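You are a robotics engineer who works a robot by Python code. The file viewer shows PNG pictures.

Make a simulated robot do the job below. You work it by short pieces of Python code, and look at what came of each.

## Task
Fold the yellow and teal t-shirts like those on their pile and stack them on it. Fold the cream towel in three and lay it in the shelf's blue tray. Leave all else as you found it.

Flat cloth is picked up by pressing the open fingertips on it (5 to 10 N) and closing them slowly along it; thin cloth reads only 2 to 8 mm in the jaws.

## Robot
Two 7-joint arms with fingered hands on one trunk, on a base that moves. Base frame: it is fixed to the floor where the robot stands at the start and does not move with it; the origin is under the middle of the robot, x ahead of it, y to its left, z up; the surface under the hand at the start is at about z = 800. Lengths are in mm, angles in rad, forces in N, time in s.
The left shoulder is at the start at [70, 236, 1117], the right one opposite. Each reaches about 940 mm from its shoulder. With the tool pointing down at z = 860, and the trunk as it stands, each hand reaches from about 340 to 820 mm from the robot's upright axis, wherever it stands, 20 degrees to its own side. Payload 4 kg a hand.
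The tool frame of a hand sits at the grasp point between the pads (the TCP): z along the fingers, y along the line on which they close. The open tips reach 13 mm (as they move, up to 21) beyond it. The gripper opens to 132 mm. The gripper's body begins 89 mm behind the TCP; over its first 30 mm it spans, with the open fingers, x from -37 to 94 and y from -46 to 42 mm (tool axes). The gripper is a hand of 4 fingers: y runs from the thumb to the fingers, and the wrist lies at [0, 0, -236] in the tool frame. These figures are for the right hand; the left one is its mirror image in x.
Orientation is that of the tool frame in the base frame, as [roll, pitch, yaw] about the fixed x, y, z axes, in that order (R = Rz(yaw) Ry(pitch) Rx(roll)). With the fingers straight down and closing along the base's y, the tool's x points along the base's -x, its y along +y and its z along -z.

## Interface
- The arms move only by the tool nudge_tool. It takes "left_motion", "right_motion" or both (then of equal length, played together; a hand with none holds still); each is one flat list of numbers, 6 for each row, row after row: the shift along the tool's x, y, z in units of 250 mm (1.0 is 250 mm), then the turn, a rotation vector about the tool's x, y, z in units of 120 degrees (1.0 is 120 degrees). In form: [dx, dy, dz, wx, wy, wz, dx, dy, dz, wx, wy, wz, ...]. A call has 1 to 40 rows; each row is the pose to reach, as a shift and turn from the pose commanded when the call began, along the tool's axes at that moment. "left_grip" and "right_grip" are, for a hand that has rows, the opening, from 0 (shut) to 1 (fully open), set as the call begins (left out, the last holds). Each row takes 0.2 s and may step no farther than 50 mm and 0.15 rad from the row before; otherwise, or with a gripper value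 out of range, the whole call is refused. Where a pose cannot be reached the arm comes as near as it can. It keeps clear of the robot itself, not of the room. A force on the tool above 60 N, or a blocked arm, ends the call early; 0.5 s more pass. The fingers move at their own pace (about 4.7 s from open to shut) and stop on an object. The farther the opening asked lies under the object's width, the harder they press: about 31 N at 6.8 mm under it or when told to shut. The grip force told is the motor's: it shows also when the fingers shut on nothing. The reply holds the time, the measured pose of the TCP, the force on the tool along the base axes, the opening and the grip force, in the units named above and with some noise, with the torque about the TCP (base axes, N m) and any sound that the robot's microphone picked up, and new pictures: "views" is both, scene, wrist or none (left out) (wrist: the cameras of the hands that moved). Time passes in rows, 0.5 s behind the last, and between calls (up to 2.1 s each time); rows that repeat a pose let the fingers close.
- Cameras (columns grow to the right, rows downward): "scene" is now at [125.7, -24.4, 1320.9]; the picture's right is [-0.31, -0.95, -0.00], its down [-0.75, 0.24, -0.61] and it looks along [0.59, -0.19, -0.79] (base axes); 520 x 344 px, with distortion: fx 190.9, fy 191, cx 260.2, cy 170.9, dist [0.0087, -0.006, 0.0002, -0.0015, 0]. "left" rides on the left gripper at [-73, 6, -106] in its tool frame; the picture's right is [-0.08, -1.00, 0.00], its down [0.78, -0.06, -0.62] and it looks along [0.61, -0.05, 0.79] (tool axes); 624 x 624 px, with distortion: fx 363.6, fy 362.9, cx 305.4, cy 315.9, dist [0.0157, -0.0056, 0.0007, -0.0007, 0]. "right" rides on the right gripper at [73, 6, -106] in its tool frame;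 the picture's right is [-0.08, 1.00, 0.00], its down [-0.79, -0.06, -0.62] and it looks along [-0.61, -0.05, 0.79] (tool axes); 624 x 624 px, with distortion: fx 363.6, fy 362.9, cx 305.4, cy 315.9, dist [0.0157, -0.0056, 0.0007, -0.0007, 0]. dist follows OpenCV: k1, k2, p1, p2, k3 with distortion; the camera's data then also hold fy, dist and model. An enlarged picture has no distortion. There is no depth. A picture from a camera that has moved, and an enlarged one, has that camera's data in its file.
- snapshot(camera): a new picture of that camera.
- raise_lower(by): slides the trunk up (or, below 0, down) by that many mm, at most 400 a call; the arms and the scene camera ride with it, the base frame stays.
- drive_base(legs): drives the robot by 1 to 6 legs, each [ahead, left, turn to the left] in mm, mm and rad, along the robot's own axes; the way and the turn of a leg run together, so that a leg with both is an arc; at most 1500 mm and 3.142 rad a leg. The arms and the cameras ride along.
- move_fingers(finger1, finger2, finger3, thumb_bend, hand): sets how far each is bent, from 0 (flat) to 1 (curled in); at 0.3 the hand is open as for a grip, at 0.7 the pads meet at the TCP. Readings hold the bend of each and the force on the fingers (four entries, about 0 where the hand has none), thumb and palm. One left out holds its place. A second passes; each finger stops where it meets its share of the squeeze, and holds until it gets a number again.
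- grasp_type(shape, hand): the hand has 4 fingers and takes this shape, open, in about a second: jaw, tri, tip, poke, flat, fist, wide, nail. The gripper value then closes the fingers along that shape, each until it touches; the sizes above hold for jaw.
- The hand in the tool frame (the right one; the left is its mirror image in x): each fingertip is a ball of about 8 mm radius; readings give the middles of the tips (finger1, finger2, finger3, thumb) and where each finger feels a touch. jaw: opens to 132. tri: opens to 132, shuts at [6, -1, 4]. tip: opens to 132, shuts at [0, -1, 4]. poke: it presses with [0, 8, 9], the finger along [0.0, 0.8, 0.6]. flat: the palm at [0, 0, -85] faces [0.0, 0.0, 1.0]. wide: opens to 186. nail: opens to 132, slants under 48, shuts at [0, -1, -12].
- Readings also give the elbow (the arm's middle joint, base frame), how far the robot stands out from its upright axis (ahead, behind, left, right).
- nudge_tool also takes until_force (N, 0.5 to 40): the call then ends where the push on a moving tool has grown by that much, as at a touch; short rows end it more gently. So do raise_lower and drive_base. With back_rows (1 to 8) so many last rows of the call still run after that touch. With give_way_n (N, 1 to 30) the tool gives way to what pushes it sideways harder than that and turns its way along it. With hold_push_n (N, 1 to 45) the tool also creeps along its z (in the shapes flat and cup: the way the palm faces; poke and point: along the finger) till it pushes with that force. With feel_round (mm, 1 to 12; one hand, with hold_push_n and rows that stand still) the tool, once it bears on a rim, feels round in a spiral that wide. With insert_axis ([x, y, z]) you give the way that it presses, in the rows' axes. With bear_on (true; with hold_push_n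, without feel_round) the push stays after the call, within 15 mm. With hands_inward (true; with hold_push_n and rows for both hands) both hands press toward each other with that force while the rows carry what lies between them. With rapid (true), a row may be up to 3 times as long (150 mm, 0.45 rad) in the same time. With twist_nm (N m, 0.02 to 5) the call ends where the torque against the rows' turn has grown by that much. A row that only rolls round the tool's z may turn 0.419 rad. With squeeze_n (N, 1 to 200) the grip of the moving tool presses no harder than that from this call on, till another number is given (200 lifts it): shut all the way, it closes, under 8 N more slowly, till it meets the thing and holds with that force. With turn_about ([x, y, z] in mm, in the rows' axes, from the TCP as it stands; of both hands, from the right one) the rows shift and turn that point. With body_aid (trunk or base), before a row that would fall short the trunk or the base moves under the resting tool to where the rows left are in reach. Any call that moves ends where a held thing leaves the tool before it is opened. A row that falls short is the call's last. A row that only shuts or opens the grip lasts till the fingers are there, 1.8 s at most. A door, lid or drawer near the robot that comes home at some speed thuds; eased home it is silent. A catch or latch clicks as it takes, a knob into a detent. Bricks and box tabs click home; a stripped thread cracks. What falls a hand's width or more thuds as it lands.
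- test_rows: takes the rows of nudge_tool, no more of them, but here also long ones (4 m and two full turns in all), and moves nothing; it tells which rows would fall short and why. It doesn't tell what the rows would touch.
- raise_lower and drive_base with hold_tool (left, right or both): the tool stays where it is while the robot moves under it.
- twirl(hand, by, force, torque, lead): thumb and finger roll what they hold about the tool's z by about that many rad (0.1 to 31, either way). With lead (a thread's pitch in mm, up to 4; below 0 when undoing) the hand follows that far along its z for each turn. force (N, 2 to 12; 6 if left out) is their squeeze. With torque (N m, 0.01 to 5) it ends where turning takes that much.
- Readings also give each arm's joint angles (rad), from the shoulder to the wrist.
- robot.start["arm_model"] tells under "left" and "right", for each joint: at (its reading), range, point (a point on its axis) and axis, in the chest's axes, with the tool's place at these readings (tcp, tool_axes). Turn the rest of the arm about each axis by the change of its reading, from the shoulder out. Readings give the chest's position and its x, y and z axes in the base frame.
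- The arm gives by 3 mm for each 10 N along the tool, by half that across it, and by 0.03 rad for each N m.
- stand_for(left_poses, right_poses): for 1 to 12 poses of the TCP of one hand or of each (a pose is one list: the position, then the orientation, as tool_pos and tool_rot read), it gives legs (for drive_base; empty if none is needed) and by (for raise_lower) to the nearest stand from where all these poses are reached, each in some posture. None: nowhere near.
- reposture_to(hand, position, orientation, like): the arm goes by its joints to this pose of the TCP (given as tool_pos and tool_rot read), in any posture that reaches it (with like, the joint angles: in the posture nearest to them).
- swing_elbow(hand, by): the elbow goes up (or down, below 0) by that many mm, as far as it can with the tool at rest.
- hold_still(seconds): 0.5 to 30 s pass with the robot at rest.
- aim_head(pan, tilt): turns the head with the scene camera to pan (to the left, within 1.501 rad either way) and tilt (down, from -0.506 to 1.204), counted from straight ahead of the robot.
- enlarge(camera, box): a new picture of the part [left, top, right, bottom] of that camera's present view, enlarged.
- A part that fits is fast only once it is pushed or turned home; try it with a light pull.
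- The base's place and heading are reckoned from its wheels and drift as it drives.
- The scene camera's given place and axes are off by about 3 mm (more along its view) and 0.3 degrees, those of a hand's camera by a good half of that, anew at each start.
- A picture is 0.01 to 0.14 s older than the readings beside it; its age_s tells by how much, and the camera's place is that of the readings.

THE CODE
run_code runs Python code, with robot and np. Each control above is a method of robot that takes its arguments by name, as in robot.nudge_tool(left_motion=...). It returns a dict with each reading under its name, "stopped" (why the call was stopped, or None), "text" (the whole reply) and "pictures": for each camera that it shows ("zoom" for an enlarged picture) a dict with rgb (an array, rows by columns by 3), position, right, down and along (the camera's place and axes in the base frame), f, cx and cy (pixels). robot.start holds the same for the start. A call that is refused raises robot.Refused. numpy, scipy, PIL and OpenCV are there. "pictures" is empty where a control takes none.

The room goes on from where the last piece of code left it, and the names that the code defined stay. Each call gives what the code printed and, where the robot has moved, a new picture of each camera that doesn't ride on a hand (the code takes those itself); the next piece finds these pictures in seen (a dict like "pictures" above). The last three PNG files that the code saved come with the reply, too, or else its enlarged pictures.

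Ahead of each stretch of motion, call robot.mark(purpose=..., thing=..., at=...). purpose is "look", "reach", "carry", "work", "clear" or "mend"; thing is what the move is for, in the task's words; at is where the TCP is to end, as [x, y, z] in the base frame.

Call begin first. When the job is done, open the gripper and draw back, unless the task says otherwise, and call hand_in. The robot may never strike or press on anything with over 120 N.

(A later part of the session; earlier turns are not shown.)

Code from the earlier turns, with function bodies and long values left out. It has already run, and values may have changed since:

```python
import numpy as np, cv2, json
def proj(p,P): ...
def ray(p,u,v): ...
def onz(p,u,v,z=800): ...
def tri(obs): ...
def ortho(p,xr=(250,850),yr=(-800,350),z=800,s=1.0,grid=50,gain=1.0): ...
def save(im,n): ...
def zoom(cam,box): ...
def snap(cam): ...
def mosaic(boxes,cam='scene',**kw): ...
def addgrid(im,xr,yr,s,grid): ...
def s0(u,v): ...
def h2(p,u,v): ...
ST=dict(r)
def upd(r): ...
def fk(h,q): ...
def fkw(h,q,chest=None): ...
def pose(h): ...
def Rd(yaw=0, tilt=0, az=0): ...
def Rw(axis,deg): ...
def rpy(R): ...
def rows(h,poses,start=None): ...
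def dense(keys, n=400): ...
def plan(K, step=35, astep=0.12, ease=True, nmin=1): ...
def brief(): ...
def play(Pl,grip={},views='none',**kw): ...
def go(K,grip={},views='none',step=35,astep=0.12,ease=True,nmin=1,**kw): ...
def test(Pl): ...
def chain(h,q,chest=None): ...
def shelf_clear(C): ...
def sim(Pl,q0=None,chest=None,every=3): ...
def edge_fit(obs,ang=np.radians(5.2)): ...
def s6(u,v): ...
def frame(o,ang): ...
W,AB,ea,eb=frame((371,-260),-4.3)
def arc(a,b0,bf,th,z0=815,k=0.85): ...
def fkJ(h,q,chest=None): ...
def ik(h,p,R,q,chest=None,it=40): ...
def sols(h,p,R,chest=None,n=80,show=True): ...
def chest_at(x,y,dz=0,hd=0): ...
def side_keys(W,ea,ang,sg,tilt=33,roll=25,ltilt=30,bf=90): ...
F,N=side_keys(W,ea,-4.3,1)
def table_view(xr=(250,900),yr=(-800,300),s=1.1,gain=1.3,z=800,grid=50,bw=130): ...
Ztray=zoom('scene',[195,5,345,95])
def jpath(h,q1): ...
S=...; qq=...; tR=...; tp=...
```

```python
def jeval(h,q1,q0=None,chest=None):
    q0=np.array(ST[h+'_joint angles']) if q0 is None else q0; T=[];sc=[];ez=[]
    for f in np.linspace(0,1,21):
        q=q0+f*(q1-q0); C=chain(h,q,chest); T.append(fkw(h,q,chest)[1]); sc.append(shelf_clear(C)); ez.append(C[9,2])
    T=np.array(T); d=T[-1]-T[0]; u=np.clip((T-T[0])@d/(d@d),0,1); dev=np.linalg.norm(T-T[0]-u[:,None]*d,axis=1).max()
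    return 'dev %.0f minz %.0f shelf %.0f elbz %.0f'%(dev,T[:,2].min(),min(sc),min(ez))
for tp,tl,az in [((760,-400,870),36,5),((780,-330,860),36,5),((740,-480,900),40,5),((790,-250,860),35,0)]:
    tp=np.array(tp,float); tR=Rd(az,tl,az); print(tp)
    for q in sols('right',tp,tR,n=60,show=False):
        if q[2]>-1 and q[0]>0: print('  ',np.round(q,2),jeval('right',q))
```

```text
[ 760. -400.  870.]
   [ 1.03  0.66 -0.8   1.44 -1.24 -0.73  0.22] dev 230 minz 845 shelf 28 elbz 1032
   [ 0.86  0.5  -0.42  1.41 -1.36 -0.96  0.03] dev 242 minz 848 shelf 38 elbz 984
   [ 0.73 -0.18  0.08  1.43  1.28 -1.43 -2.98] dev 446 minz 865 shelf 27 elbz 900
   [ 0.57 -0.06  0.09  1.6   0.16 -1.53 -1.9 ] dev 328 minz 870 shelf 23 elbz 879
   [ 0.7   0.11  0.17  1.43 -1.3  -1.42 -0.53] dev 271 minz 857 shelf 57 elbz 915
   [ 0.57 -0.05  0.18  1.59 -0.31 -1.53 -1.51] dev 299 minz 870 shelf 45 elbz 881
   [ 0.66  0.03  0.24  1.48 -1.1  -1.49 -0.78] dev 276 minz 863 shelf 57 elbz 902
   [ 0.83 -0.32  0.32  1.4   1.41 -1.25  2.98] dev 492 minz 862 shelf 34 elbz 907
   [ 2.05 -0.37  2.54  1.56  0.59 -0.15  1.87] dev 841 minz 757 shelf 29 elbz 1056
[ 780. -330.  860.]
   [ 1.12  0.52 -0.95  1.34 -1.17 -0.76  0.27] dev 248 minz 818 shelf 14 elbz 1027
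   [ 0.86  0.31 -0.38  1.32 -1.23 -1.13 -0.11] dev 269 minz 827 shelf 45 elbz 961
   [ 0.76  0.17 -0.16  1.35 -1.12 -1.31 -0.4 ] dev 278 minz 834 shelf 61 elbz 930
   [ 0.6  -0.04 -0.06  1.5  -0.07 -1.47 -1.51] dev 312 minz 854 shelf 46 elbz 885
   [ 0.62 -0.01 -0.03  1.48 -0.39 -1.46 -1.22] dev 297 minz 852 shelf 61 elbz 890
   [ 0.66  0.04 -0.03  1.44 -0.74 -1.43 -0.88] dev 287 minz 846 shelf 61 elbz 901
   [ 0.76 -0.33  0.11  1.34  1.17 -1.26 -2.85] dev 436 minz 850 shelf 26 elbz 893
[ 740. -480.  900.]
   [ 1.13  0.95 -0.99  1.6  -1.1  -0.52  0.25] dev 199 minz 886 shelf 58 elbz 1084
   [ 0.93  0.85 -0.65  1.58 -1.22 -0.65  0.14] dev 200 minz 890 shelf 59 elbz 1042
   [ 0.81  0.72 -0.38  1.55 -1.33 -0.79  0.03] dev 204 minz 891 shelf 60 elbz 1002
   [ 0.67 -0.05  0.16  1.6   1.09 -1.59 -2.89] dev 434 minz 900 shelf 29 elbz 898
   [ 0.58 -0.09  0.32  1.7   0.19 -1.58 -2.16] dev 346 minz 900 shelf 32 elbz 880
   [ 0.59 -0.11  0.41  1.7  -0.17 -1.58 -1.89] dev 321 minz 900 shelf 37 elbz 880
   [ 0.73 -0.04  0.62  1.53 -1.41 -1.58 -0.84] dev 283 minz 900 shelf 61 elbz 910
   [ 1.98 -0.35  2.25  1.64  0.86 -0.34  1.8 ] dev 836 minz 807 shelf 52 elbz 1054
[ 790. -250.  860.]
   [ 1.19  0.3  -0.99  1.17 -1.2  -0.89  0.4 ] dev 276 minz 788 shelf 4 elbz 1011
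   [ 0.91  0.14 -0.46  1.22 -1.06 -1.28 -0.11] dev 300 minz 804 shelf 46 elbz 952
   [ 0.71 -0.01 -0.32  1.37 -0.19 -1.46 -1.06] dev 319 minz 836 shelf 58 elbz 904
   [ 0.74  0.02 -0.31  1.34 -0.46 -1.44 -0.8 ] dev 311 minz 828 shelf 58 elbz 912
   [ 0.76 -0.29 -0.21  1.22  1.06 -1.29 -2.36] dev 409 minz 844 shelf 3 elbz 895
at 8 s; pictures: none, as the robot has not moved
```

```python
tp=np.array([720,-530,935.]); tR=Rd(8,42,8)
S=[q for q in sols('right',tp,tR,n=60,show=False) if q[2]>-1.3 and q[0]>0]
qq=min(S,key=lambda q:abs(q[2]+0.45)+abs(q[4]+1.25)); print(np.round(qq,2),jeval('right',qq))
robot.mark(purpose='reach',thing='yellow t-shirt, left hem corner',at=W(435,148,815).tolist())
try:
    r=upd(robot.reposture_to(hand='right',position=tp.tolist(),orientation=rpy(tR),like=qq.tolist())); print(r['stopped']); brief()
    r=upd(robot.grasp_type(shape='tip',hand='right')); print(r['right_fingertips'],r['right_bend'],r['right_gripper_width'])
except robot.Refused as e: print('refused',e)
R1=snap('right'); save(R1['rgb'],'a.png')
```

```text
[ 0.84  0.93 -0.44  1.62 -1.29 -0.56  0.03] dev 174 minz 931 shelf 64 elbz 1043
None
left [ 511. -116. 1060.] F [0.0, 0.1, 0.0] w 131.8 gf 0.1 q [ 2.37  0.22 -1.98  1.74 -1.24  0.72 -1.66] elb [345.0, 134.2, 1405.2]
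right [ 720. -530.  935.] F [-0.2, 0.5, 0.3] w 131.8 gf 0.1 q [ 0.84  0.94 -0.45  1.64 -1.29 -0.55  0.05] elb [274.8, -660.0, 1044.9]
[[23.3, 99.0, -8.9], [0.5, 73.6, 5.0], [-23.0, 98.3, -9.0], [0.6, -75.9, 4.5]] [0.04, 0.3, 0.04, 0.25] 131.8
at 13 s; pictures: scene, a.png
```

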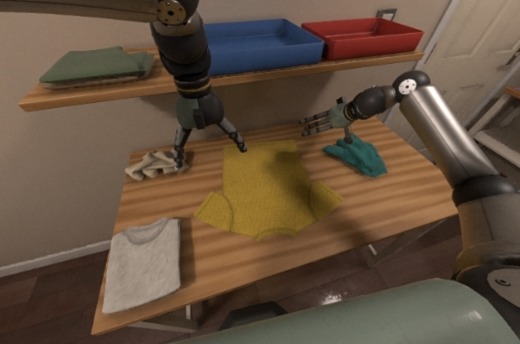

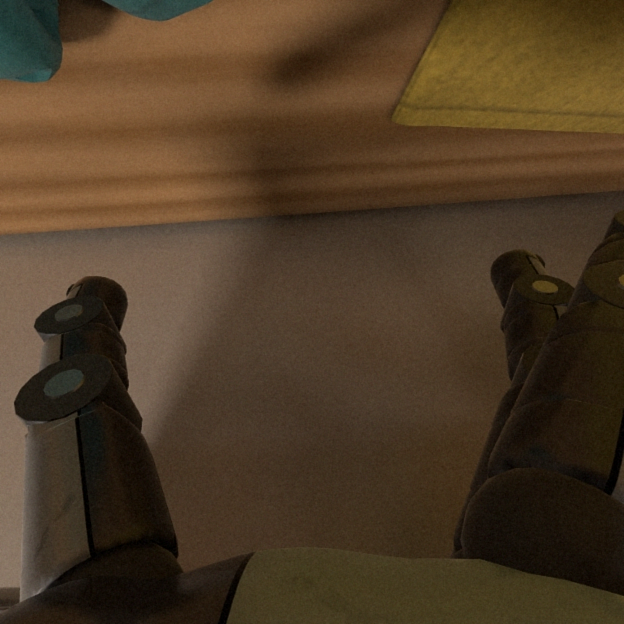

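```python
Teal0=zoom('scene',[310,120,400,185]); save(cv2.resize(np.clip(Teal0['rgb']*1.4,0,255).astype(np.uint8),None,fx=2,fy=2,interpolation=cv2.INTER_CUBIC),'c.png')
W,AB,ea,eb=frame((370,-260),-4.4)
K={'left':[(W(138,236,900),Rd(-40))],'right':[(np.array([765,-290,865.]),Rd(-2,36,-2))]}
Pl=plan(K,step=40); q=sim(Pl,every=3); test(Pl)
r=play(Pl,grip={'left':0.28,'right':0.28},views='wrist'); brief()
print(r['left_fingertips'],r['right_fingertips'],shelf_clear(chain('right',ST['right_joint angles'])))
save(r['pictures']['left']['rgb'],'a.png'); save(r['pictures']['right']['rgb'],'b.png')
```

```text
0 gap 338 | l err 0 shelf 71 elb [ 350.  136. 1400.] q [ 2.3  0.2 -2.   1.7 -1.2  0.7 -1.7] | r err 0 shelf 63 elb [ 285. -651. 1040.] q [ 0.9  0.9 -0.5  1.6 -1.3 -0.6  0.1]
3 gap 265 | l err 0 shelf 62 elb [ 364.  161. 1375.] q [ 2.3  0.3 -2.1  1.8 -1.1  0.6 -2. ] | r err 0 shelf 43 elb [ 340. -590. 1023.] q [ 0.9  0.7 -0.6  1.6 -1.4 -0.8  0.3]
6 gap 197 | l err 0 shelf 53 elb [ 378.  179. 1349.] q [ 2.2  0.3 -2.2  1.9 -1.   0.4 -2.3] | r err 0 shelf 14 elb [ 386. -514. 1019.] q [ 1.   0.4 -0.8  1.4 -1.4 -1.   0.4]
8 gap 179 | l err 0 shelf 53 elb [ 381.  183. 1341.] q [ 2.2  0.4 -2.3  1.9 -1.   0.4 -2.4] | r err 0 shelf 13 elb [ 396. -489. 1020.] q [ 1.   0.4 -0.8  1.3 -1.3 -1.   0.4]
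every row is in reach
left [525. -35. 900.] F [0.1, -0.1, 0.2] w 37.1 gf 0.0 q [ 2.18  0.37 -2.24  1.91 -0.99  0.4  -2.37] elb [378.9, 185.9, 1341.1]
right [ 765. -290.  865.] F [-0.2, 0.4, 0.5] w 36.7 gf 0.1 q [ 1.13  0.42 -0.94  1.37 -1.32 -0.92  0.54] elb [400.0, -503.0, 1042.9]
[[-23.2, 25.3, 5.5], [-0.1, 27.0, 5.3], [22.9, 25.8, 5.3], [-0.4, -27.9, 4.0]] [[23.0, 100.3, -9.8], [0.2, 26.3, 6.0], [-22.4, 100.5, -10.1], [0.9, -28.3, 3.2]] 6.107612610872614
at 16 s; pictures: scene, c.png, a.png, b.png
```

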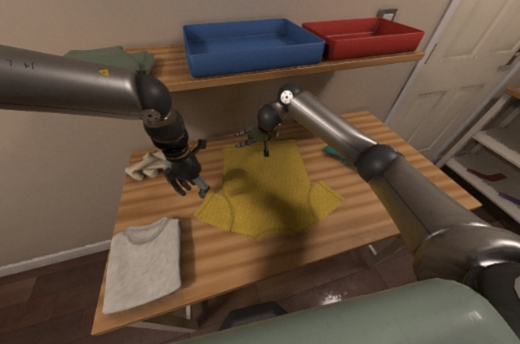

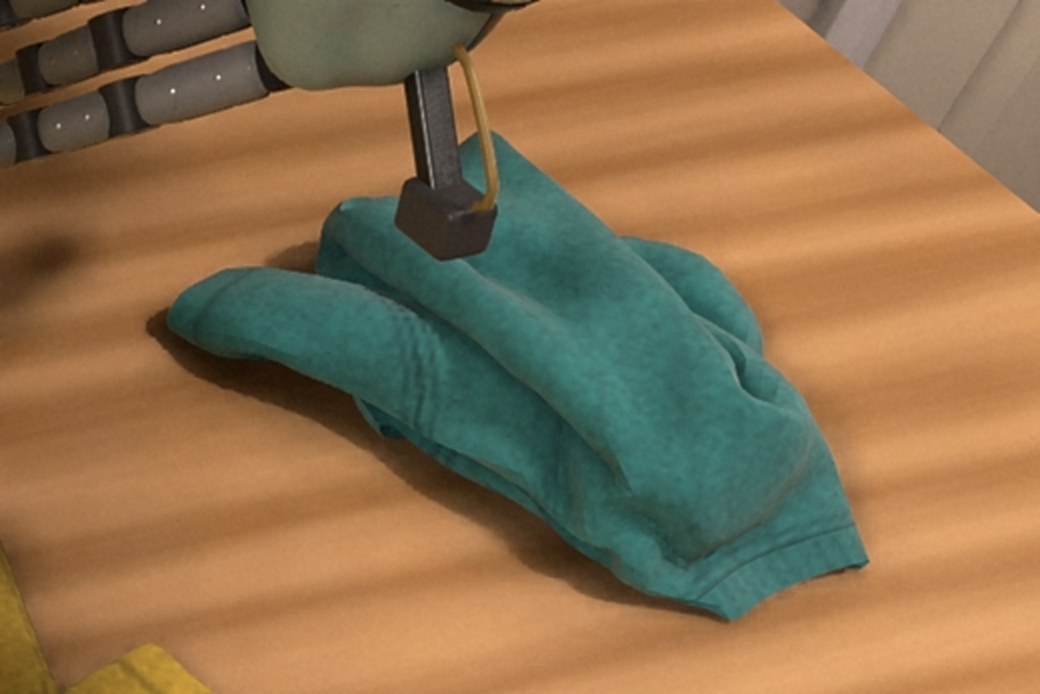

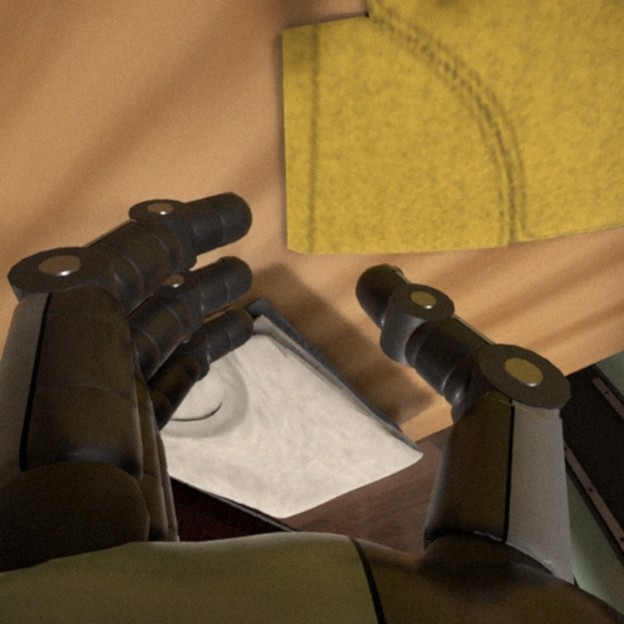

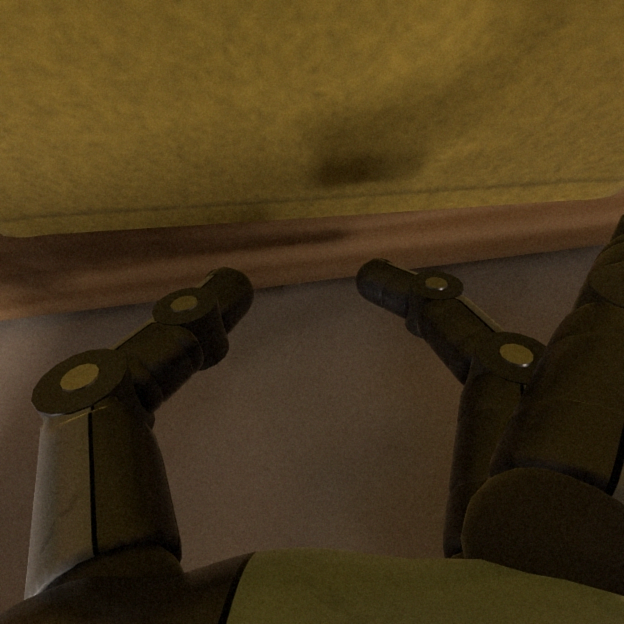

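```python
L1=r['pictures']['left']
print('sleeve corners',onz(L1,288,250,803),onz(L1,283,31,803),onz(L1,368,14,803))
r=upd(robot.swing_elbow(hand='right',by=-125)); print(r['stopped']); brief(); print(shelf_clear(chain('right',ST['right_joint angles'])))
def side_keys(W,ea,ang,sg,tilt=30,roll=15,ltilt=30,bf=90):
    F=[];N=[]
    for th in (0,30,60,90,120,150,180):
        f=th/180; s=np.sin(np.radians(th)); c=np.cos(np.radians(th))
        F.append((W(432,sg*(bf+(143-bf)*c),815+0.85*(143-bf)*s),Rw(ea,sg*roll*f)@Rd(ang,tilt+10*s,ang)))
        N.append((W(135,sg*(bf+(230-bf)*c),815+0.85*(230-bf)*s),Rd(ang+sg*(-33+60*f),ltilt*f,ang-sg*90)))
    return F,N
F,N=side_keys(W,ea,-4.4,1)
K={'left':[(N[0][0]+[0,0,30],N[0][1])]+N,'right':[(F[0][0]+[-5,-10,25],F[0][1])]+F}
Pl=plan(K,step=30); q=sim(Pl,every=2); test(Pl)
```

```text
sleeve corners [502.16702336  -5.26149405 803.        ] [589.09322822 -68.37318246 803.        ] [ 572.46679588 -101.676072    803.        ]
None
left [525. -34. 901.] F [0.0, -0.1, 0.2] w 37.1 gf 0.1 q [ 2.18  0.36 -2.24  1.91 -0.99  0.4  -2.37] elb [379.8, 186.0, 1341.0]
right [ 764. -290.  865.] F [0.0, 0.8, 0.3] w 36.3 gf 0.1 q [ 0.7   0.07 -0.2   1.46 -0.94 -1.5  -0.42] elb [342.9, -403.8, 922.1]
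54.709545210892315
0 gap 169 | l err 0 shelf 54 elb [ 384.  184. 1336.] q [ 2.2  0.4 -2.2  1.9 -1.   0.4 -2.4] | r err 0 shelf 56 elb [ 350. -403.  929.] q [ 0.7  0.1 -0.2  1.4 -0.9 -1.5 -0.4]
2 gap 131 | l err 0 shelf 62 elb [ 392.  181. 1325.] q [ 2.1  0.3 -2.3  1.9 -1.   0.4 -2.3] | r err 0 shelf 59 elb [ 374. -383.  956.] q [ 0.8  0.  -0.4  1.2 -0.8 -1.4 -0.4]
4 gap 110 | l err 0 shelf 70 elb [ 400.  177. 1311.] q [ 2.1  0.3 -2.3  1.9 -0.9  0.3 -2.3] | r err 0 shelf 65 elb [ 395. -349.  992.] q [ 1.  -0.1 -0.5  1.  -0.7 -1.4 -0.4]
6 gap 106 | l err 0 shelf 73 elb [ 408.  180. 1291.] q [ 2.   0.3 -2.3  1.9 -0.9  0.3 -2.3] | r err 0 shelf 86 elb [ 398. -341.  998.] q [ 1.  -0.1 -0.6  0.9 -0.6 -1.3 -0.4]
8 gap 97 | l err 0 shelf 62 elb [ 393.  195. 1313.] q [ 2.1  0.4 -2.2  1.9 -0.9  0.3 -2.1] | r err 0 shelf 78 elb [ 392. -359.  984.] q [ 0.9 -0.  -0.6  1.  -0.6 -1.3 -0.3]
10 gap 81 | l err 0 shelf 59 elb [ 392.  188. 1321.] q [ 2.1  0.4 -2.1  1.9 -1.   0.4 -1.9] | r err 0 shelf 74 elb [ 384. -380.  971.] q [ 0.9  0.  -0.6  1.2 -0.6 -1.3 -0.3]
12 gap 67 | l err 0 shelf 65 elb [ 400.  167. 1316.] q [ 2.1  0.3 -2.   1.8 -0.9  0.4 -1.7] | r err 0 shelf 72 elb [ 376. -396.  959.] q [ 0.9  0.1 -0.5  1.2 -0.6 -1.3 -0.3]
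14 gap 54 | l err 0 shelf 71 elb [ 414.  139. 1300.] q [ 2.   0.2 -1.9  1.8 -0.9  0.4 -1.5] | r err 0 shelf 73 elb [ 368. -406.  950.] q [ 0.8  0.1 -0.5  1.3 -0.7 -1.2 -0.3]
16 gap 32 | l err 0 shelf 81 elb [ 428.  112. 1271.] q [ 1.9  0.2 -1.9  1.7 -0.9  0.3 -1.4] | r err 0 shelf 78 elb [ 363. -410.  944.] q [ 0.8  0.1 -0.4  1.3 -0.7 -1.2 -0.3]
18 gap 26 | l err 0 shelf 92 elb [ 439.   95. 1227.] q [ 1.8  0.1 -1.9  1.6 -0.8  0.2 -1.3] | r err 0 shelf 87 elb [ 362. -407.  942.] q [ 0.8  0.1 -0.3  1.2 -0.8 -1.2 -0.3]
20 gap 43 | l err 0 shelf 99 elb [ 444.   95. 1186.] q [ 1.7  0.1 -1.9  1.6 -0.7  0.1 -1.2] | r err 0 shelf 97 elb [ 366. -403.  947.] q [ 0.8  0.1 -0.2  1.1 -0.9 -1.2 -0.4]
21 gap 47 | l err 0 shelf 101 elb [ 444.   96. 1179.] q [ 1.6  0.1 -1.9  1.6 -0.7  0.1 -1.2] | r err 0 shelf 99 elb [ 367. -402.  948.] q [ 0.8  0.1 -0.2  1.1 -0.9 -1.2 -0.4]
every row is in reach
at 18 s; pictures: scene
```

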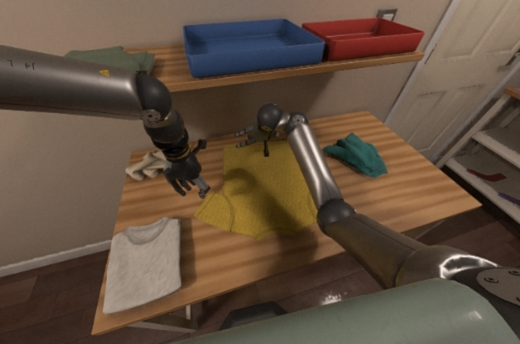

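```python
pl=np.array([502,-5,0.])+38*np.array([0.81,-0.587,0])-29*np.array([0.587,0.81,0])+[0,0,826]
pr=W(436,138,828); print(pl,AB(*pl[:2]),pr)
robot.mark(purpose='reach',thing='yellow t-shirt, left sleeve and left hem corner',at=pl.tolist())
K={'left':[(pl+[2,2,35],Rd(-37)),(pl,Rd(-36))],'right':[(pr+[-8,-25,18],Rd(-4.4,31,-4.4)),(pr,Rd(-4.4,29,-4.4))]}
r=go(K,step=35,views='wrist'); brief(); print(shelf_clear(chain('right',ST['right_joint angles'])))
def tipsw(h):
    p,R=pose(h); return np.array(ST[h+'_fingertips'])@R.T+p
def show_tips(pic,h,z=803,gain=1.3):
    im=np.clip(pic['rgb']*gain,0,255).astype(np.uint8).copy(); p,R=pose(h)
    for t in tipsw(h):
        g=t+R[:,2]*(z+8-t[2])/R[2,2]; g[2]=z; uv=proj(pic,g)
        if np.isfinite(uv).all(): cv2.circle(im,tuple(int(round(x)) for x in uv),4,(255,0,0),-1)
    return im
save(show_tips(r['pictures']['left'],'left'),'a.png'); save(show_tips(r['pictures']['right'],'right',gain=2.0),'b.png')
```

```text
[515.757 -50.796 826.   ] (129.2774904460962, 219.76975935956133) [ 815.30222585 -155.85621646  828.        ]
left [516. -50. 825.] F [0.0, -0.2, 0.1] w 37.1 gf 0.2 q [ 1.99  0.33 -2.22  1.89 -0.98  0.22 -2.27] elb [409.9, 174.0, 1286.0]
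right [ 816. -156.  828.] F [-0.1, 0.3, 0.1] w 36.3 gf 0.0 q [ 1.02 -0.1  -0.56  0.85 -0.59 -1.3  -0.39] elb [402.2, -335.2, 1008.1]
71.96395772777441
at 20 s; pictures: scene, a.png, b.png
```

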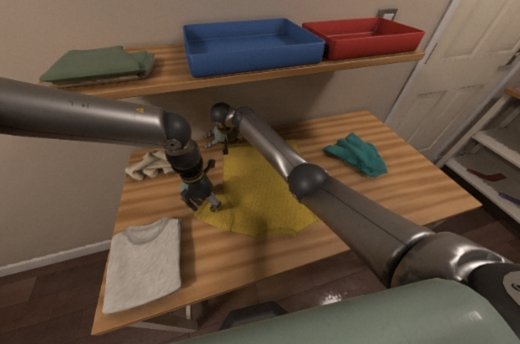

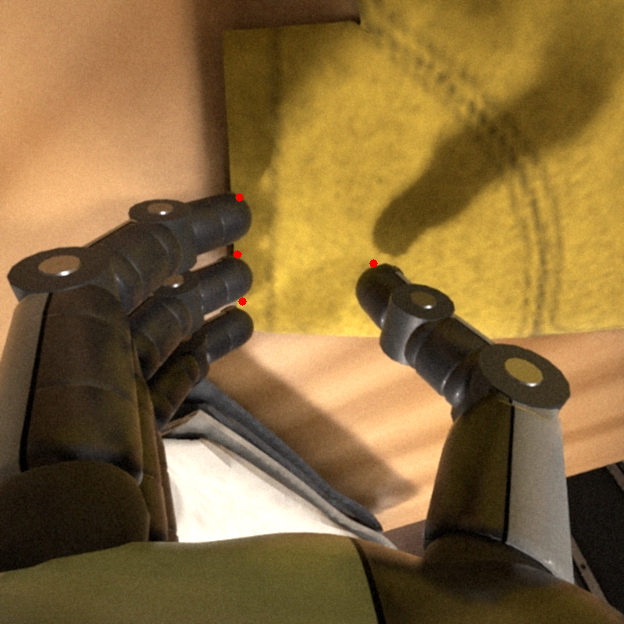

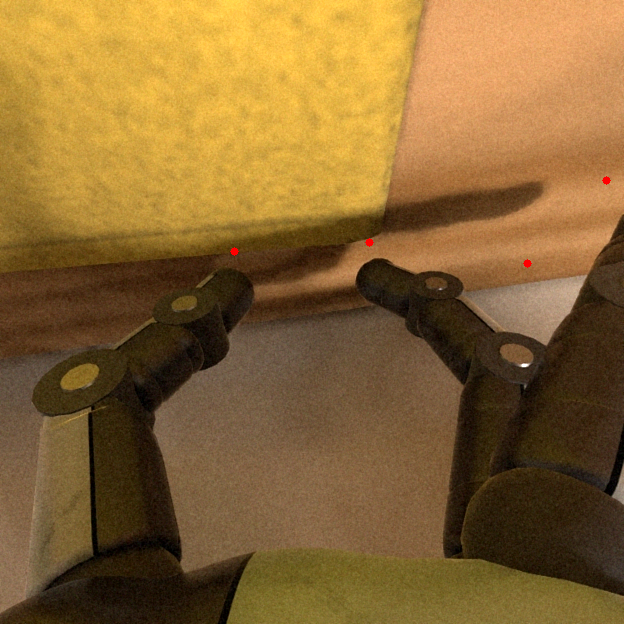

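```python
print(onz(r['pictures']['right'],383,233,803),onz(r['pictures']['right'],424,0,803))
def hold(hs,n,grip={},**kw):
    a={h+'_motion':[0.0]*6*n for h in hs}; a.update({h+'_grip':float(g) for h,g in grip.items()})
    r=upd(robot.nudge_tool(**a,**kw))
    if r['stopped']: print('STOPPED',r['stopped'])
    return r
K={'left':[(pl+[-1,-2,-7],Rd(-36))],'right':[(np.array([805,-157,819.]),Rd(-4.4,29,-4.4))]}
go(K,step=8,ease=False); brief()
r=hold(['left','right'],6,hold_push_n=6); brief(); print(r['left_finger forces'],r['right_finger forces'])
```

```text
[ 822.38407528 -125.50526731  803.        ] [ 746.17163789 -121.61525524  803.        ]
left [514. -52. 819.] F [0.1, -0.1, 0.1] w 37.1 gf 0.1 q [ 1.98  0.33 -2.22  1.89 -0.97  0.22 -2.28] elb [412.0, 173.8, 1282.1]
right [ 805. -156.  819.] F [-0.2, 0.5, 0.4] w 36.3 gf 0.1 q [ 0.98 -0.09 -0.56  0.9  -0.61 -1.33 -0.37] elb [396.0, -338.9, 996.1]
left [514. -53. 815.] F [0.3, -0.5, 3.8] w 37.4 gf 0.1 q [ 1.97  0.32 -2.22  1.88 -0.97  0.21 -2.28] elb [413.0, 170.9, 1279.2]
right [ 810. -156.  813.] F [-2.3, 0.3, 5.1] w 35.5 gf 0.1 q [ 1.   -0.09 -0.58  0.85 -0.58 -1.29 -0.39] elb [399.1, -337.2, 1001.0]
[0.1, 0.1, 0.0, 0.0, 0.1, 0.0] [0.0, 0.0, 0.0, 0.0, 2.5, 0.1]
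at 22 s; pictures: scene
```

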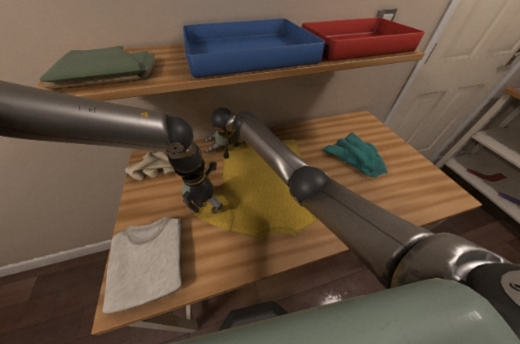

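```python
r=hold(['left','right'],3,hold_push_n=7); brief()
r=hold(['left','right'],9,grip={'left':0,'right':0},hold_push_n=7,views='wrist'); brief(); print(r['text'])
def br(im,g=1.5): return np.clip(im*float(g),0,255).astype(np.uint8)
save(br(r['pictures']['left']['rgb'],1.2),'a.png'); save(br(r['pictures']['right']['rgb'],2),'b.png')
```

```text
left [514. -53. 815.] F [-0.2, -0.7, 8.8] w 37.1 gf 0.0 q [ 1.96  0.32 -2.23  1.88 -0.97  0.2  -2.28] elb [414.0, 170.0, 1278.1]
right [ 810. -156.  813.] F [-2.5, 0.5, 6.2] w 35.5 gf 0.0 q [ 1.   -0.09 -0.58  0.84 -0.57 -1.28 -0.39] elb [399.0, -336.0, 1002.0]
left [514. -54. 815.] F [-0.5, -0.7, 8.0] w 0.0 gf 30.6 q [ 1.96  0.32 -2.22  1.88 -0.97  0.2  -2.28] elb [414.0, 170.9, 1278.1]
right [ 811. -156.  813.] F [-1.4, 0.7, 7.4] w 0.0 gf 31.7 q [ 1.   -0.09 -0.57  0.84 -0.58 -1.28 -0.39] elb [399.0, -336.9, 1002.0]
t: 27.8
left_tool_pos: [514.4, -53.9, 814.8]
left_tool_rot: [-3.14, 0.003, 2.513]
left_wrist_force: [-0.5, -0.7, 8.0]
left_mean force: [-0.28, -1.26, 7.13]
left_wrist_torque: [0.08, -0.05, 0.05]
left_gripper_width: 0.0
left_finger_force: 30.6
left_shape: jaw
left_bend: [0.77, 0.67, 0.78, 0.73]
left_finger forces: [0.0, 0.0, 0.0, 0.1, 0.1, 0.0]
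left_fingertips: [[-23.2, -8.2, 1.5], [0.3, 13.5, 6.1], [22.9, -10.0, -2.0], [0.1, -4.5, 1.1]]
left_joint angles: [1.963, 0.321, -2.224, 1.876, -0.967, 0.204, -2.278]
left_elbow: [414.0, 170.9, 1278.1]
right_tool_pos: [811.2, -156.5, 813.3]
right_tool_rot: [3.135, 0.51, 3.058]
right_wrist_force: [-1.4, 0.7, 7.4]
right_mean force: [-1.05, -0.23, 7.38]
right_wrist_torque: [0.19, 0.05, -0.03]
right_gripper_width: 0.0
right_finger_force: 31.7
right_shape: tip
right_bend: [0.2, 0.72, 0.27, 0.68]
right_finger forces: [3.3, 0.0, 0.1, 0.1, 1.2, 0.1]
right_fingertips: [[23.0, 83.8, -0.2], [0.2, 2.8, 5.7], [-23.3, 76.8, 2.5], [-0.3, -14.4, 4.3]]
right_touch: [[27.4, 86.1, 5.7], -, -, [5.8, -16.2, 14.2]]
right_joint angles: [0.998, -0.093, -0.574, 0.845, -0.578, -1.278, -0.389]
right_elbow: [399.0, -336.9, 1002.0]
left joints allow a turn about the tool's z of: [0.873, -5.411]
right joints allow a turn about the tool's z of: [2.618, -4.363]
trunk travel left (down, up): [-646.0, 294.0]
robot x, y, heading: [21.0, -148.5, 0.006]
stands out: [830.0, 290.0, 400.0, 300.0]
chest position: [28.1, -151.0, 1165.9]
chest axes: [[1.0, 0.0011, -0.0025], [-0.0011, 1.0, -0.0002], [0.0025, 0.0002, 1.0]]
head pan, tilt: [-0.201, 0.848]
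at 28 s; pictures: scene, a.png, b.png
```

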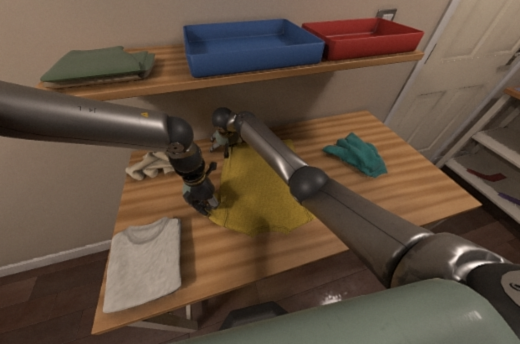

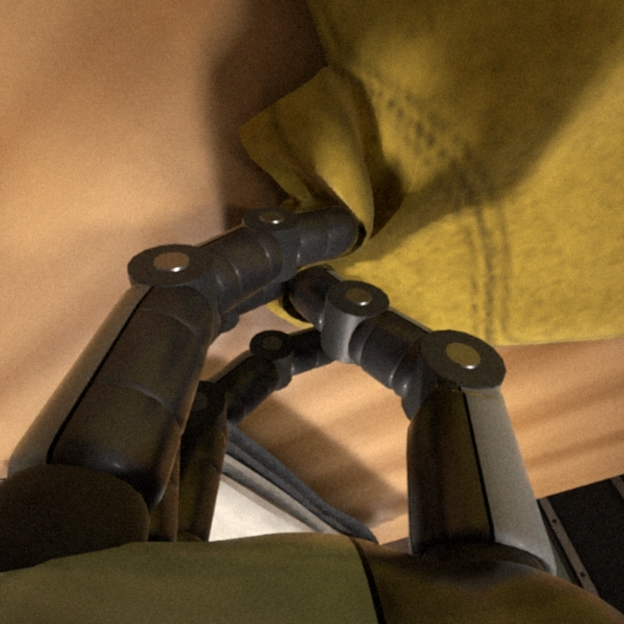

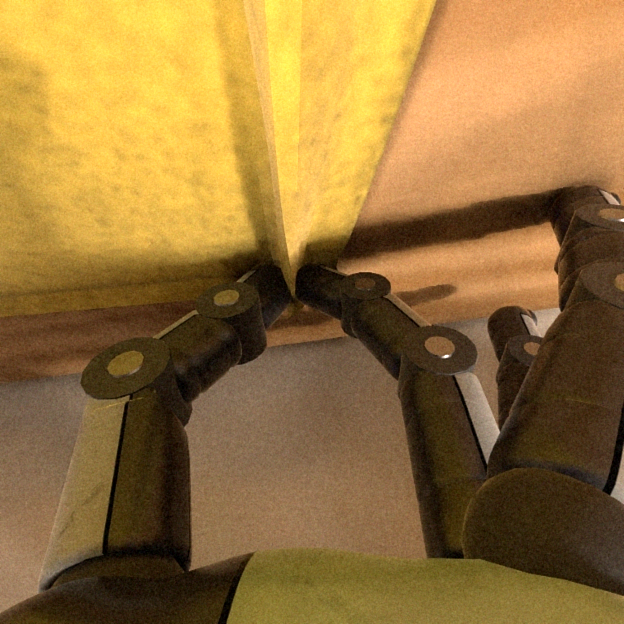

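```python
robot.mark(purpose='work',thing='yellow t-shirt, fold left side in',at=W(129,-45,825).tolist())
pL,RL=pose('left'); pR,RR=pose('right'); print(AB(*pL[:2]),AB(*pR[:2]))
K={'left':[(pL+[0,0,12]-2*eb,RL),(pL+[0,0,45]-12*eb,Rd(-30))],'right':[(pR+[0,0,10],RR),(pR+[0,0,26]-7*eb,Rd(-4.4,32,-4.4))]}
r=go(K,step=14,views='wrist'); brief(); print(r['left_fingertips'],r['right_fingertips'])
save(br(r['pictures']['left']['rgb'],1.2),'a.png'); save(br(r['pictures']['right']['rgb'],1.7),'b.png')
save(cv2.resize(br(zoom('scene',[170,110,310,240])['rgb'],1.4),None,fx=2,fy=2),'c.png')
```

```text
(128.16262572462995, 216.57079989548086) (431.9592548713915, 137.04339506503862)
left [513. -65. 857.] F [-0.1, -0.3, -0.1] w 0.0 gf 31.1 q [ 2.03  0.32 -2.15  1.89 -1.04  0.29 -2.15] elb [405.9, 169.0, 1300.1]
right [ 811. -164.  834.] F [-0.3, 0.3, 0.1] w 0.0 gf 14.4 q [ 0.97 -0.06 -0.56  0.96 -0.62 -1.33 -0.37] elb [396.1, -348.1, 993.9]
[[-23.4, -15.4, -3.0], [-0.5, 16.4, 8.0], [22.9, -10.9, -3.7], [-0.8, 3.7, -3.0]] [[23.5, 77.3, 3.6], [0.2, 2.8, 5.7], [-23.2, 77.6, 3.7], [-0.3, -14.4, 4.3]]
at 30 s; pictures: scene, a.png, b.png, c.png
```

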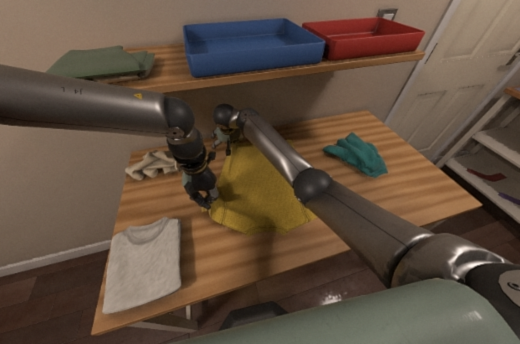

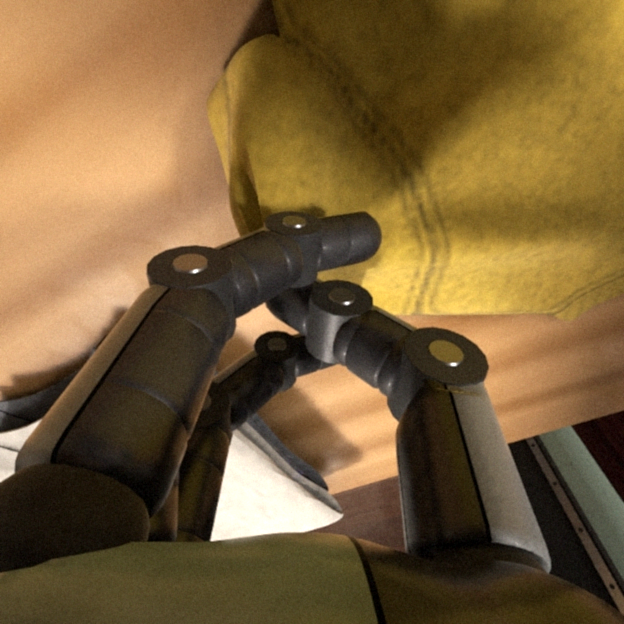

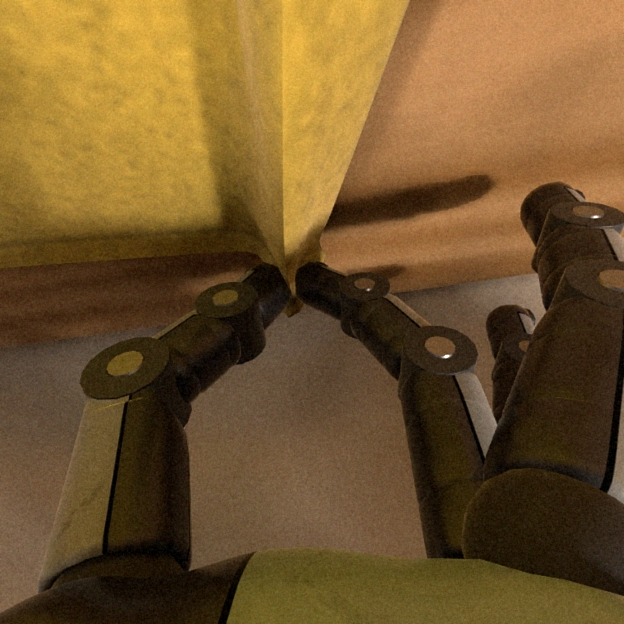

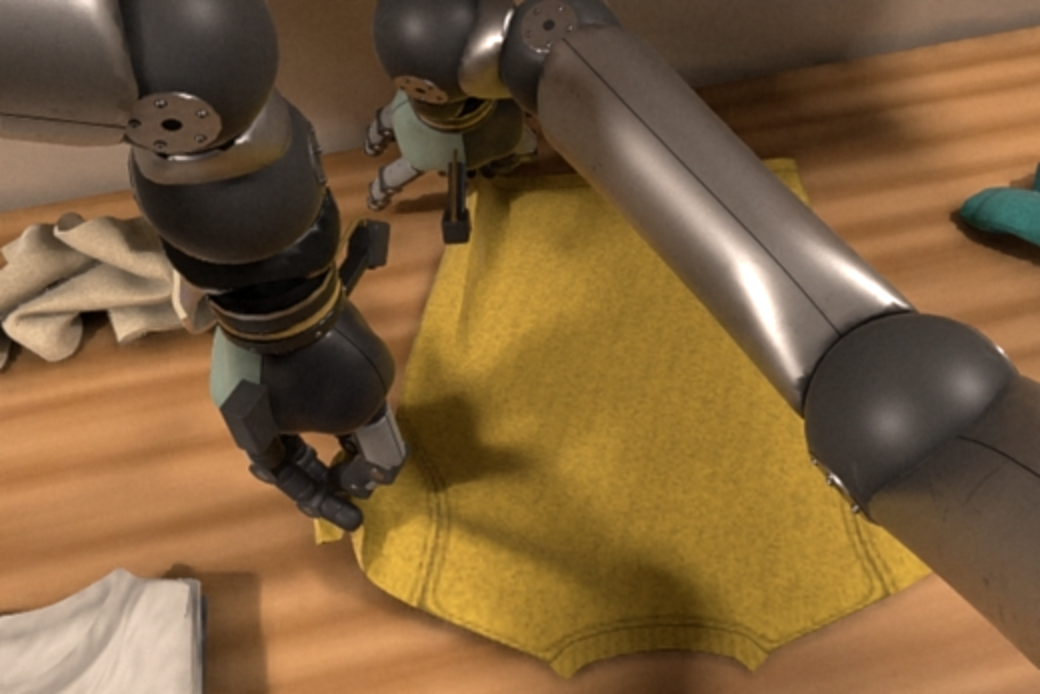

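```python
def chk(Pl,lim_shelf=25,lim_gap=10,lim_elb=870,q0=None):
    q={h:np.array((q0 or {}).get(h,ST[h+'_joint angles'])) for h in('left','right')}; n=len(next(iter(Pl.values()))); m=dict(gap=999,shelf=999,elb=9999,err=0)
    for i in range(n):
        for h in Pl:
            q[h],e=ik(h,*Pl[h][i],q[h]); m['err']=max(m['err'],e)
        C={h:chain(h,q[h]) for h in q}
        m['gap']=min(m['gap'],np.linalg.norm(C['left'][:,None]-C['right'][None],axis=2).min()-90)
        for h in Pl: m['shelf']=min(m['shelf'],shelf_clear(C[h])); m['elb']=min(m['elb'],C[h][9,2])
    idx=np.unique(np.linspace(0,n-1,min(n,40)).round().astype(int))
    t=robot.test_rows(**{h+'_motion':rows(h,[p[i] for i in idx]) for h,p in Pl.items()})['text']
    ok=m['gap']>lim_gap and m['shelf']>lim_shelf and m['elb']>lim_elb and 'fall short' not in t
    print('n',n,{k:round(float(v)) for k,v in m.items()},'OK' if ok else 'NOT OK','\n'.join(l for l in t.split('\n') if 'fall short' in l))
    return ok
def sk(th):
    f=th/180; s=np.sin(np.radians(th)); c=np.cos(np.radians(th))
    return (W(128,90+122*c,818+108*s),Rd(-36+58*f,28*f,-94)),(W(432,90+44*c,817+40*s),Rw(ea,28*f)@Rd(-4.4,30+8*s,-4.4))
ks=[sk(t) for t in (45,70,95,120,145,165,178)]
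Pl=plan({'left':[k[0] for k in ks],'right':[k[1] for k in ks]},step=24); chk(Pl)
ks=[sk(t) for t in (45,70,95,120)]
Pl=plan({'left':[k[0] for k in ks],'right':[k[1] for k in ks]},step=24)
if chk(Pl):
    r=play(Pl,views='wrist'); brief()
    save(br(r['pictures']['left']['rgb'],1.2),'a.png'); save(br(r['pictures']['right']['rgb'],1.7),'b.png')
    save(cv2.resize(br(zoom('scene',[170,110,340,250])['rgb'],1.4),None,fx=2,fy=2),'c.png')
```

```text
n 16 {'gap': 46, 'shelf': 68, 'elb': 930, 'err': 0} OK 
n 11 {'gap': 61, 'shelf': 68, 'elb': 933, 'err': 0} OK 
left [ 500. -242.  912.] F [-0.1, -0.1, 0.1] w 0.0 gf 31.3 q [ 1.92  0.22 -1.86  1.79 -0.94  0.28 -1.44] elb [423.2, 130.2, 1273.9]
right [ 805. -226.  852.] F [-0.1, 0.6, 0.4] w 0.0 gf 14.4 q [ 0.75  0.06 -0.26  1.3  -0.78 -1.18 -0.3 ] elb [353.0, -400.9, 932.0]
at 33 s; pictures: scene, a.png, b.png, c.png
```

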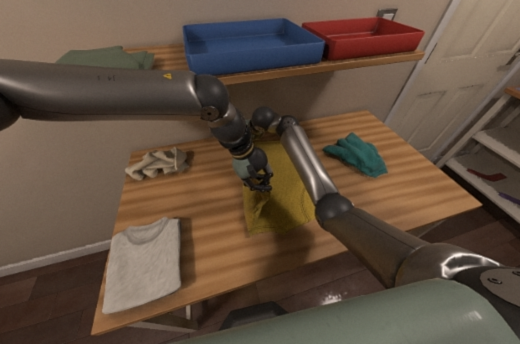

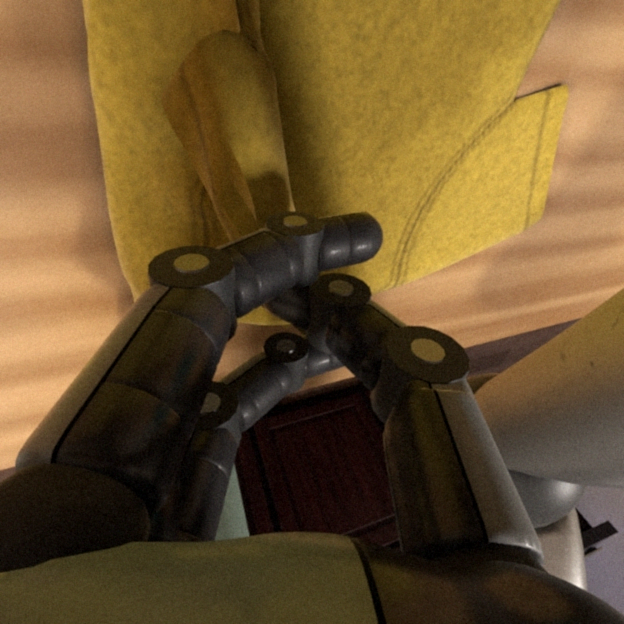

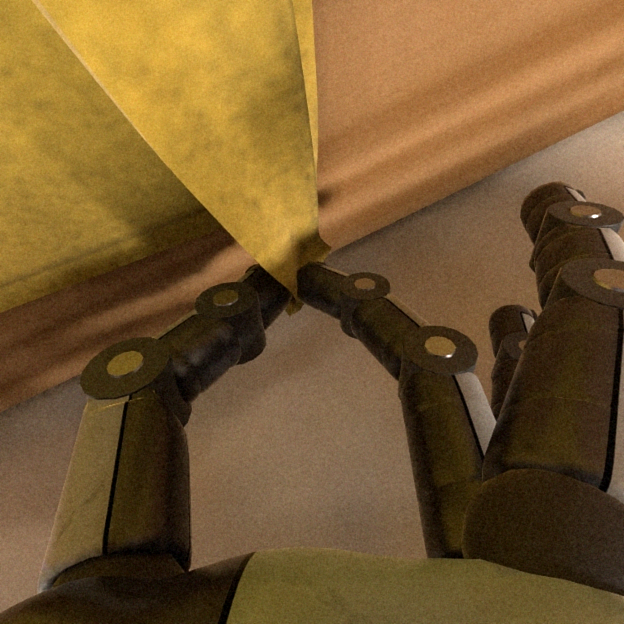

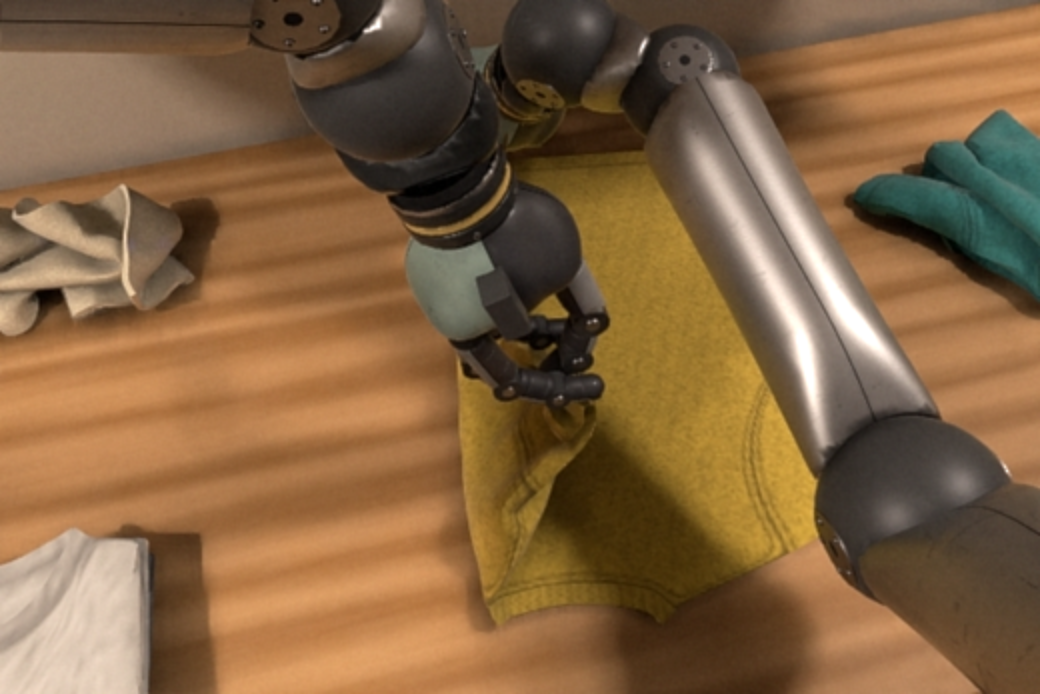

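```python
def drawW(im,xr,yr,s,pts,col=(255,0,0)):
    P=np.array([[(yr[1]-p[1])*s,(xr[1]-p[0])*s] for p in pts]).round().astype(np.int32); cv2.polylines(im,[P],False,col,1); return im
def yview(lines=((90,),(-90,),(0,)),xr=(330,880),yr=(-560,-60),s=1.8,z=803):
    im=table_view(xr,yr,s,z=z,bw=90)
    for (b,) in lines: drawW(im,xr,yr,s,[W(0,b),W(455,b)])
    return im
save(yview(),'a.png')
for nm,h in (('b.png','left'),('c.png','right')):
    im=ortho(r['pictures'][h],xr=(330,880),yr=(-560,-60),s=1.8,z=805,gain=1.4)
    for b in (90,0,-90): drawW(im,(330,880),(-560,-60),1.8,[W(0,b),W(455,b)])
    save(im,nm)
```

```text
at 33 s; pictures: a.png, b.png, c.png
```

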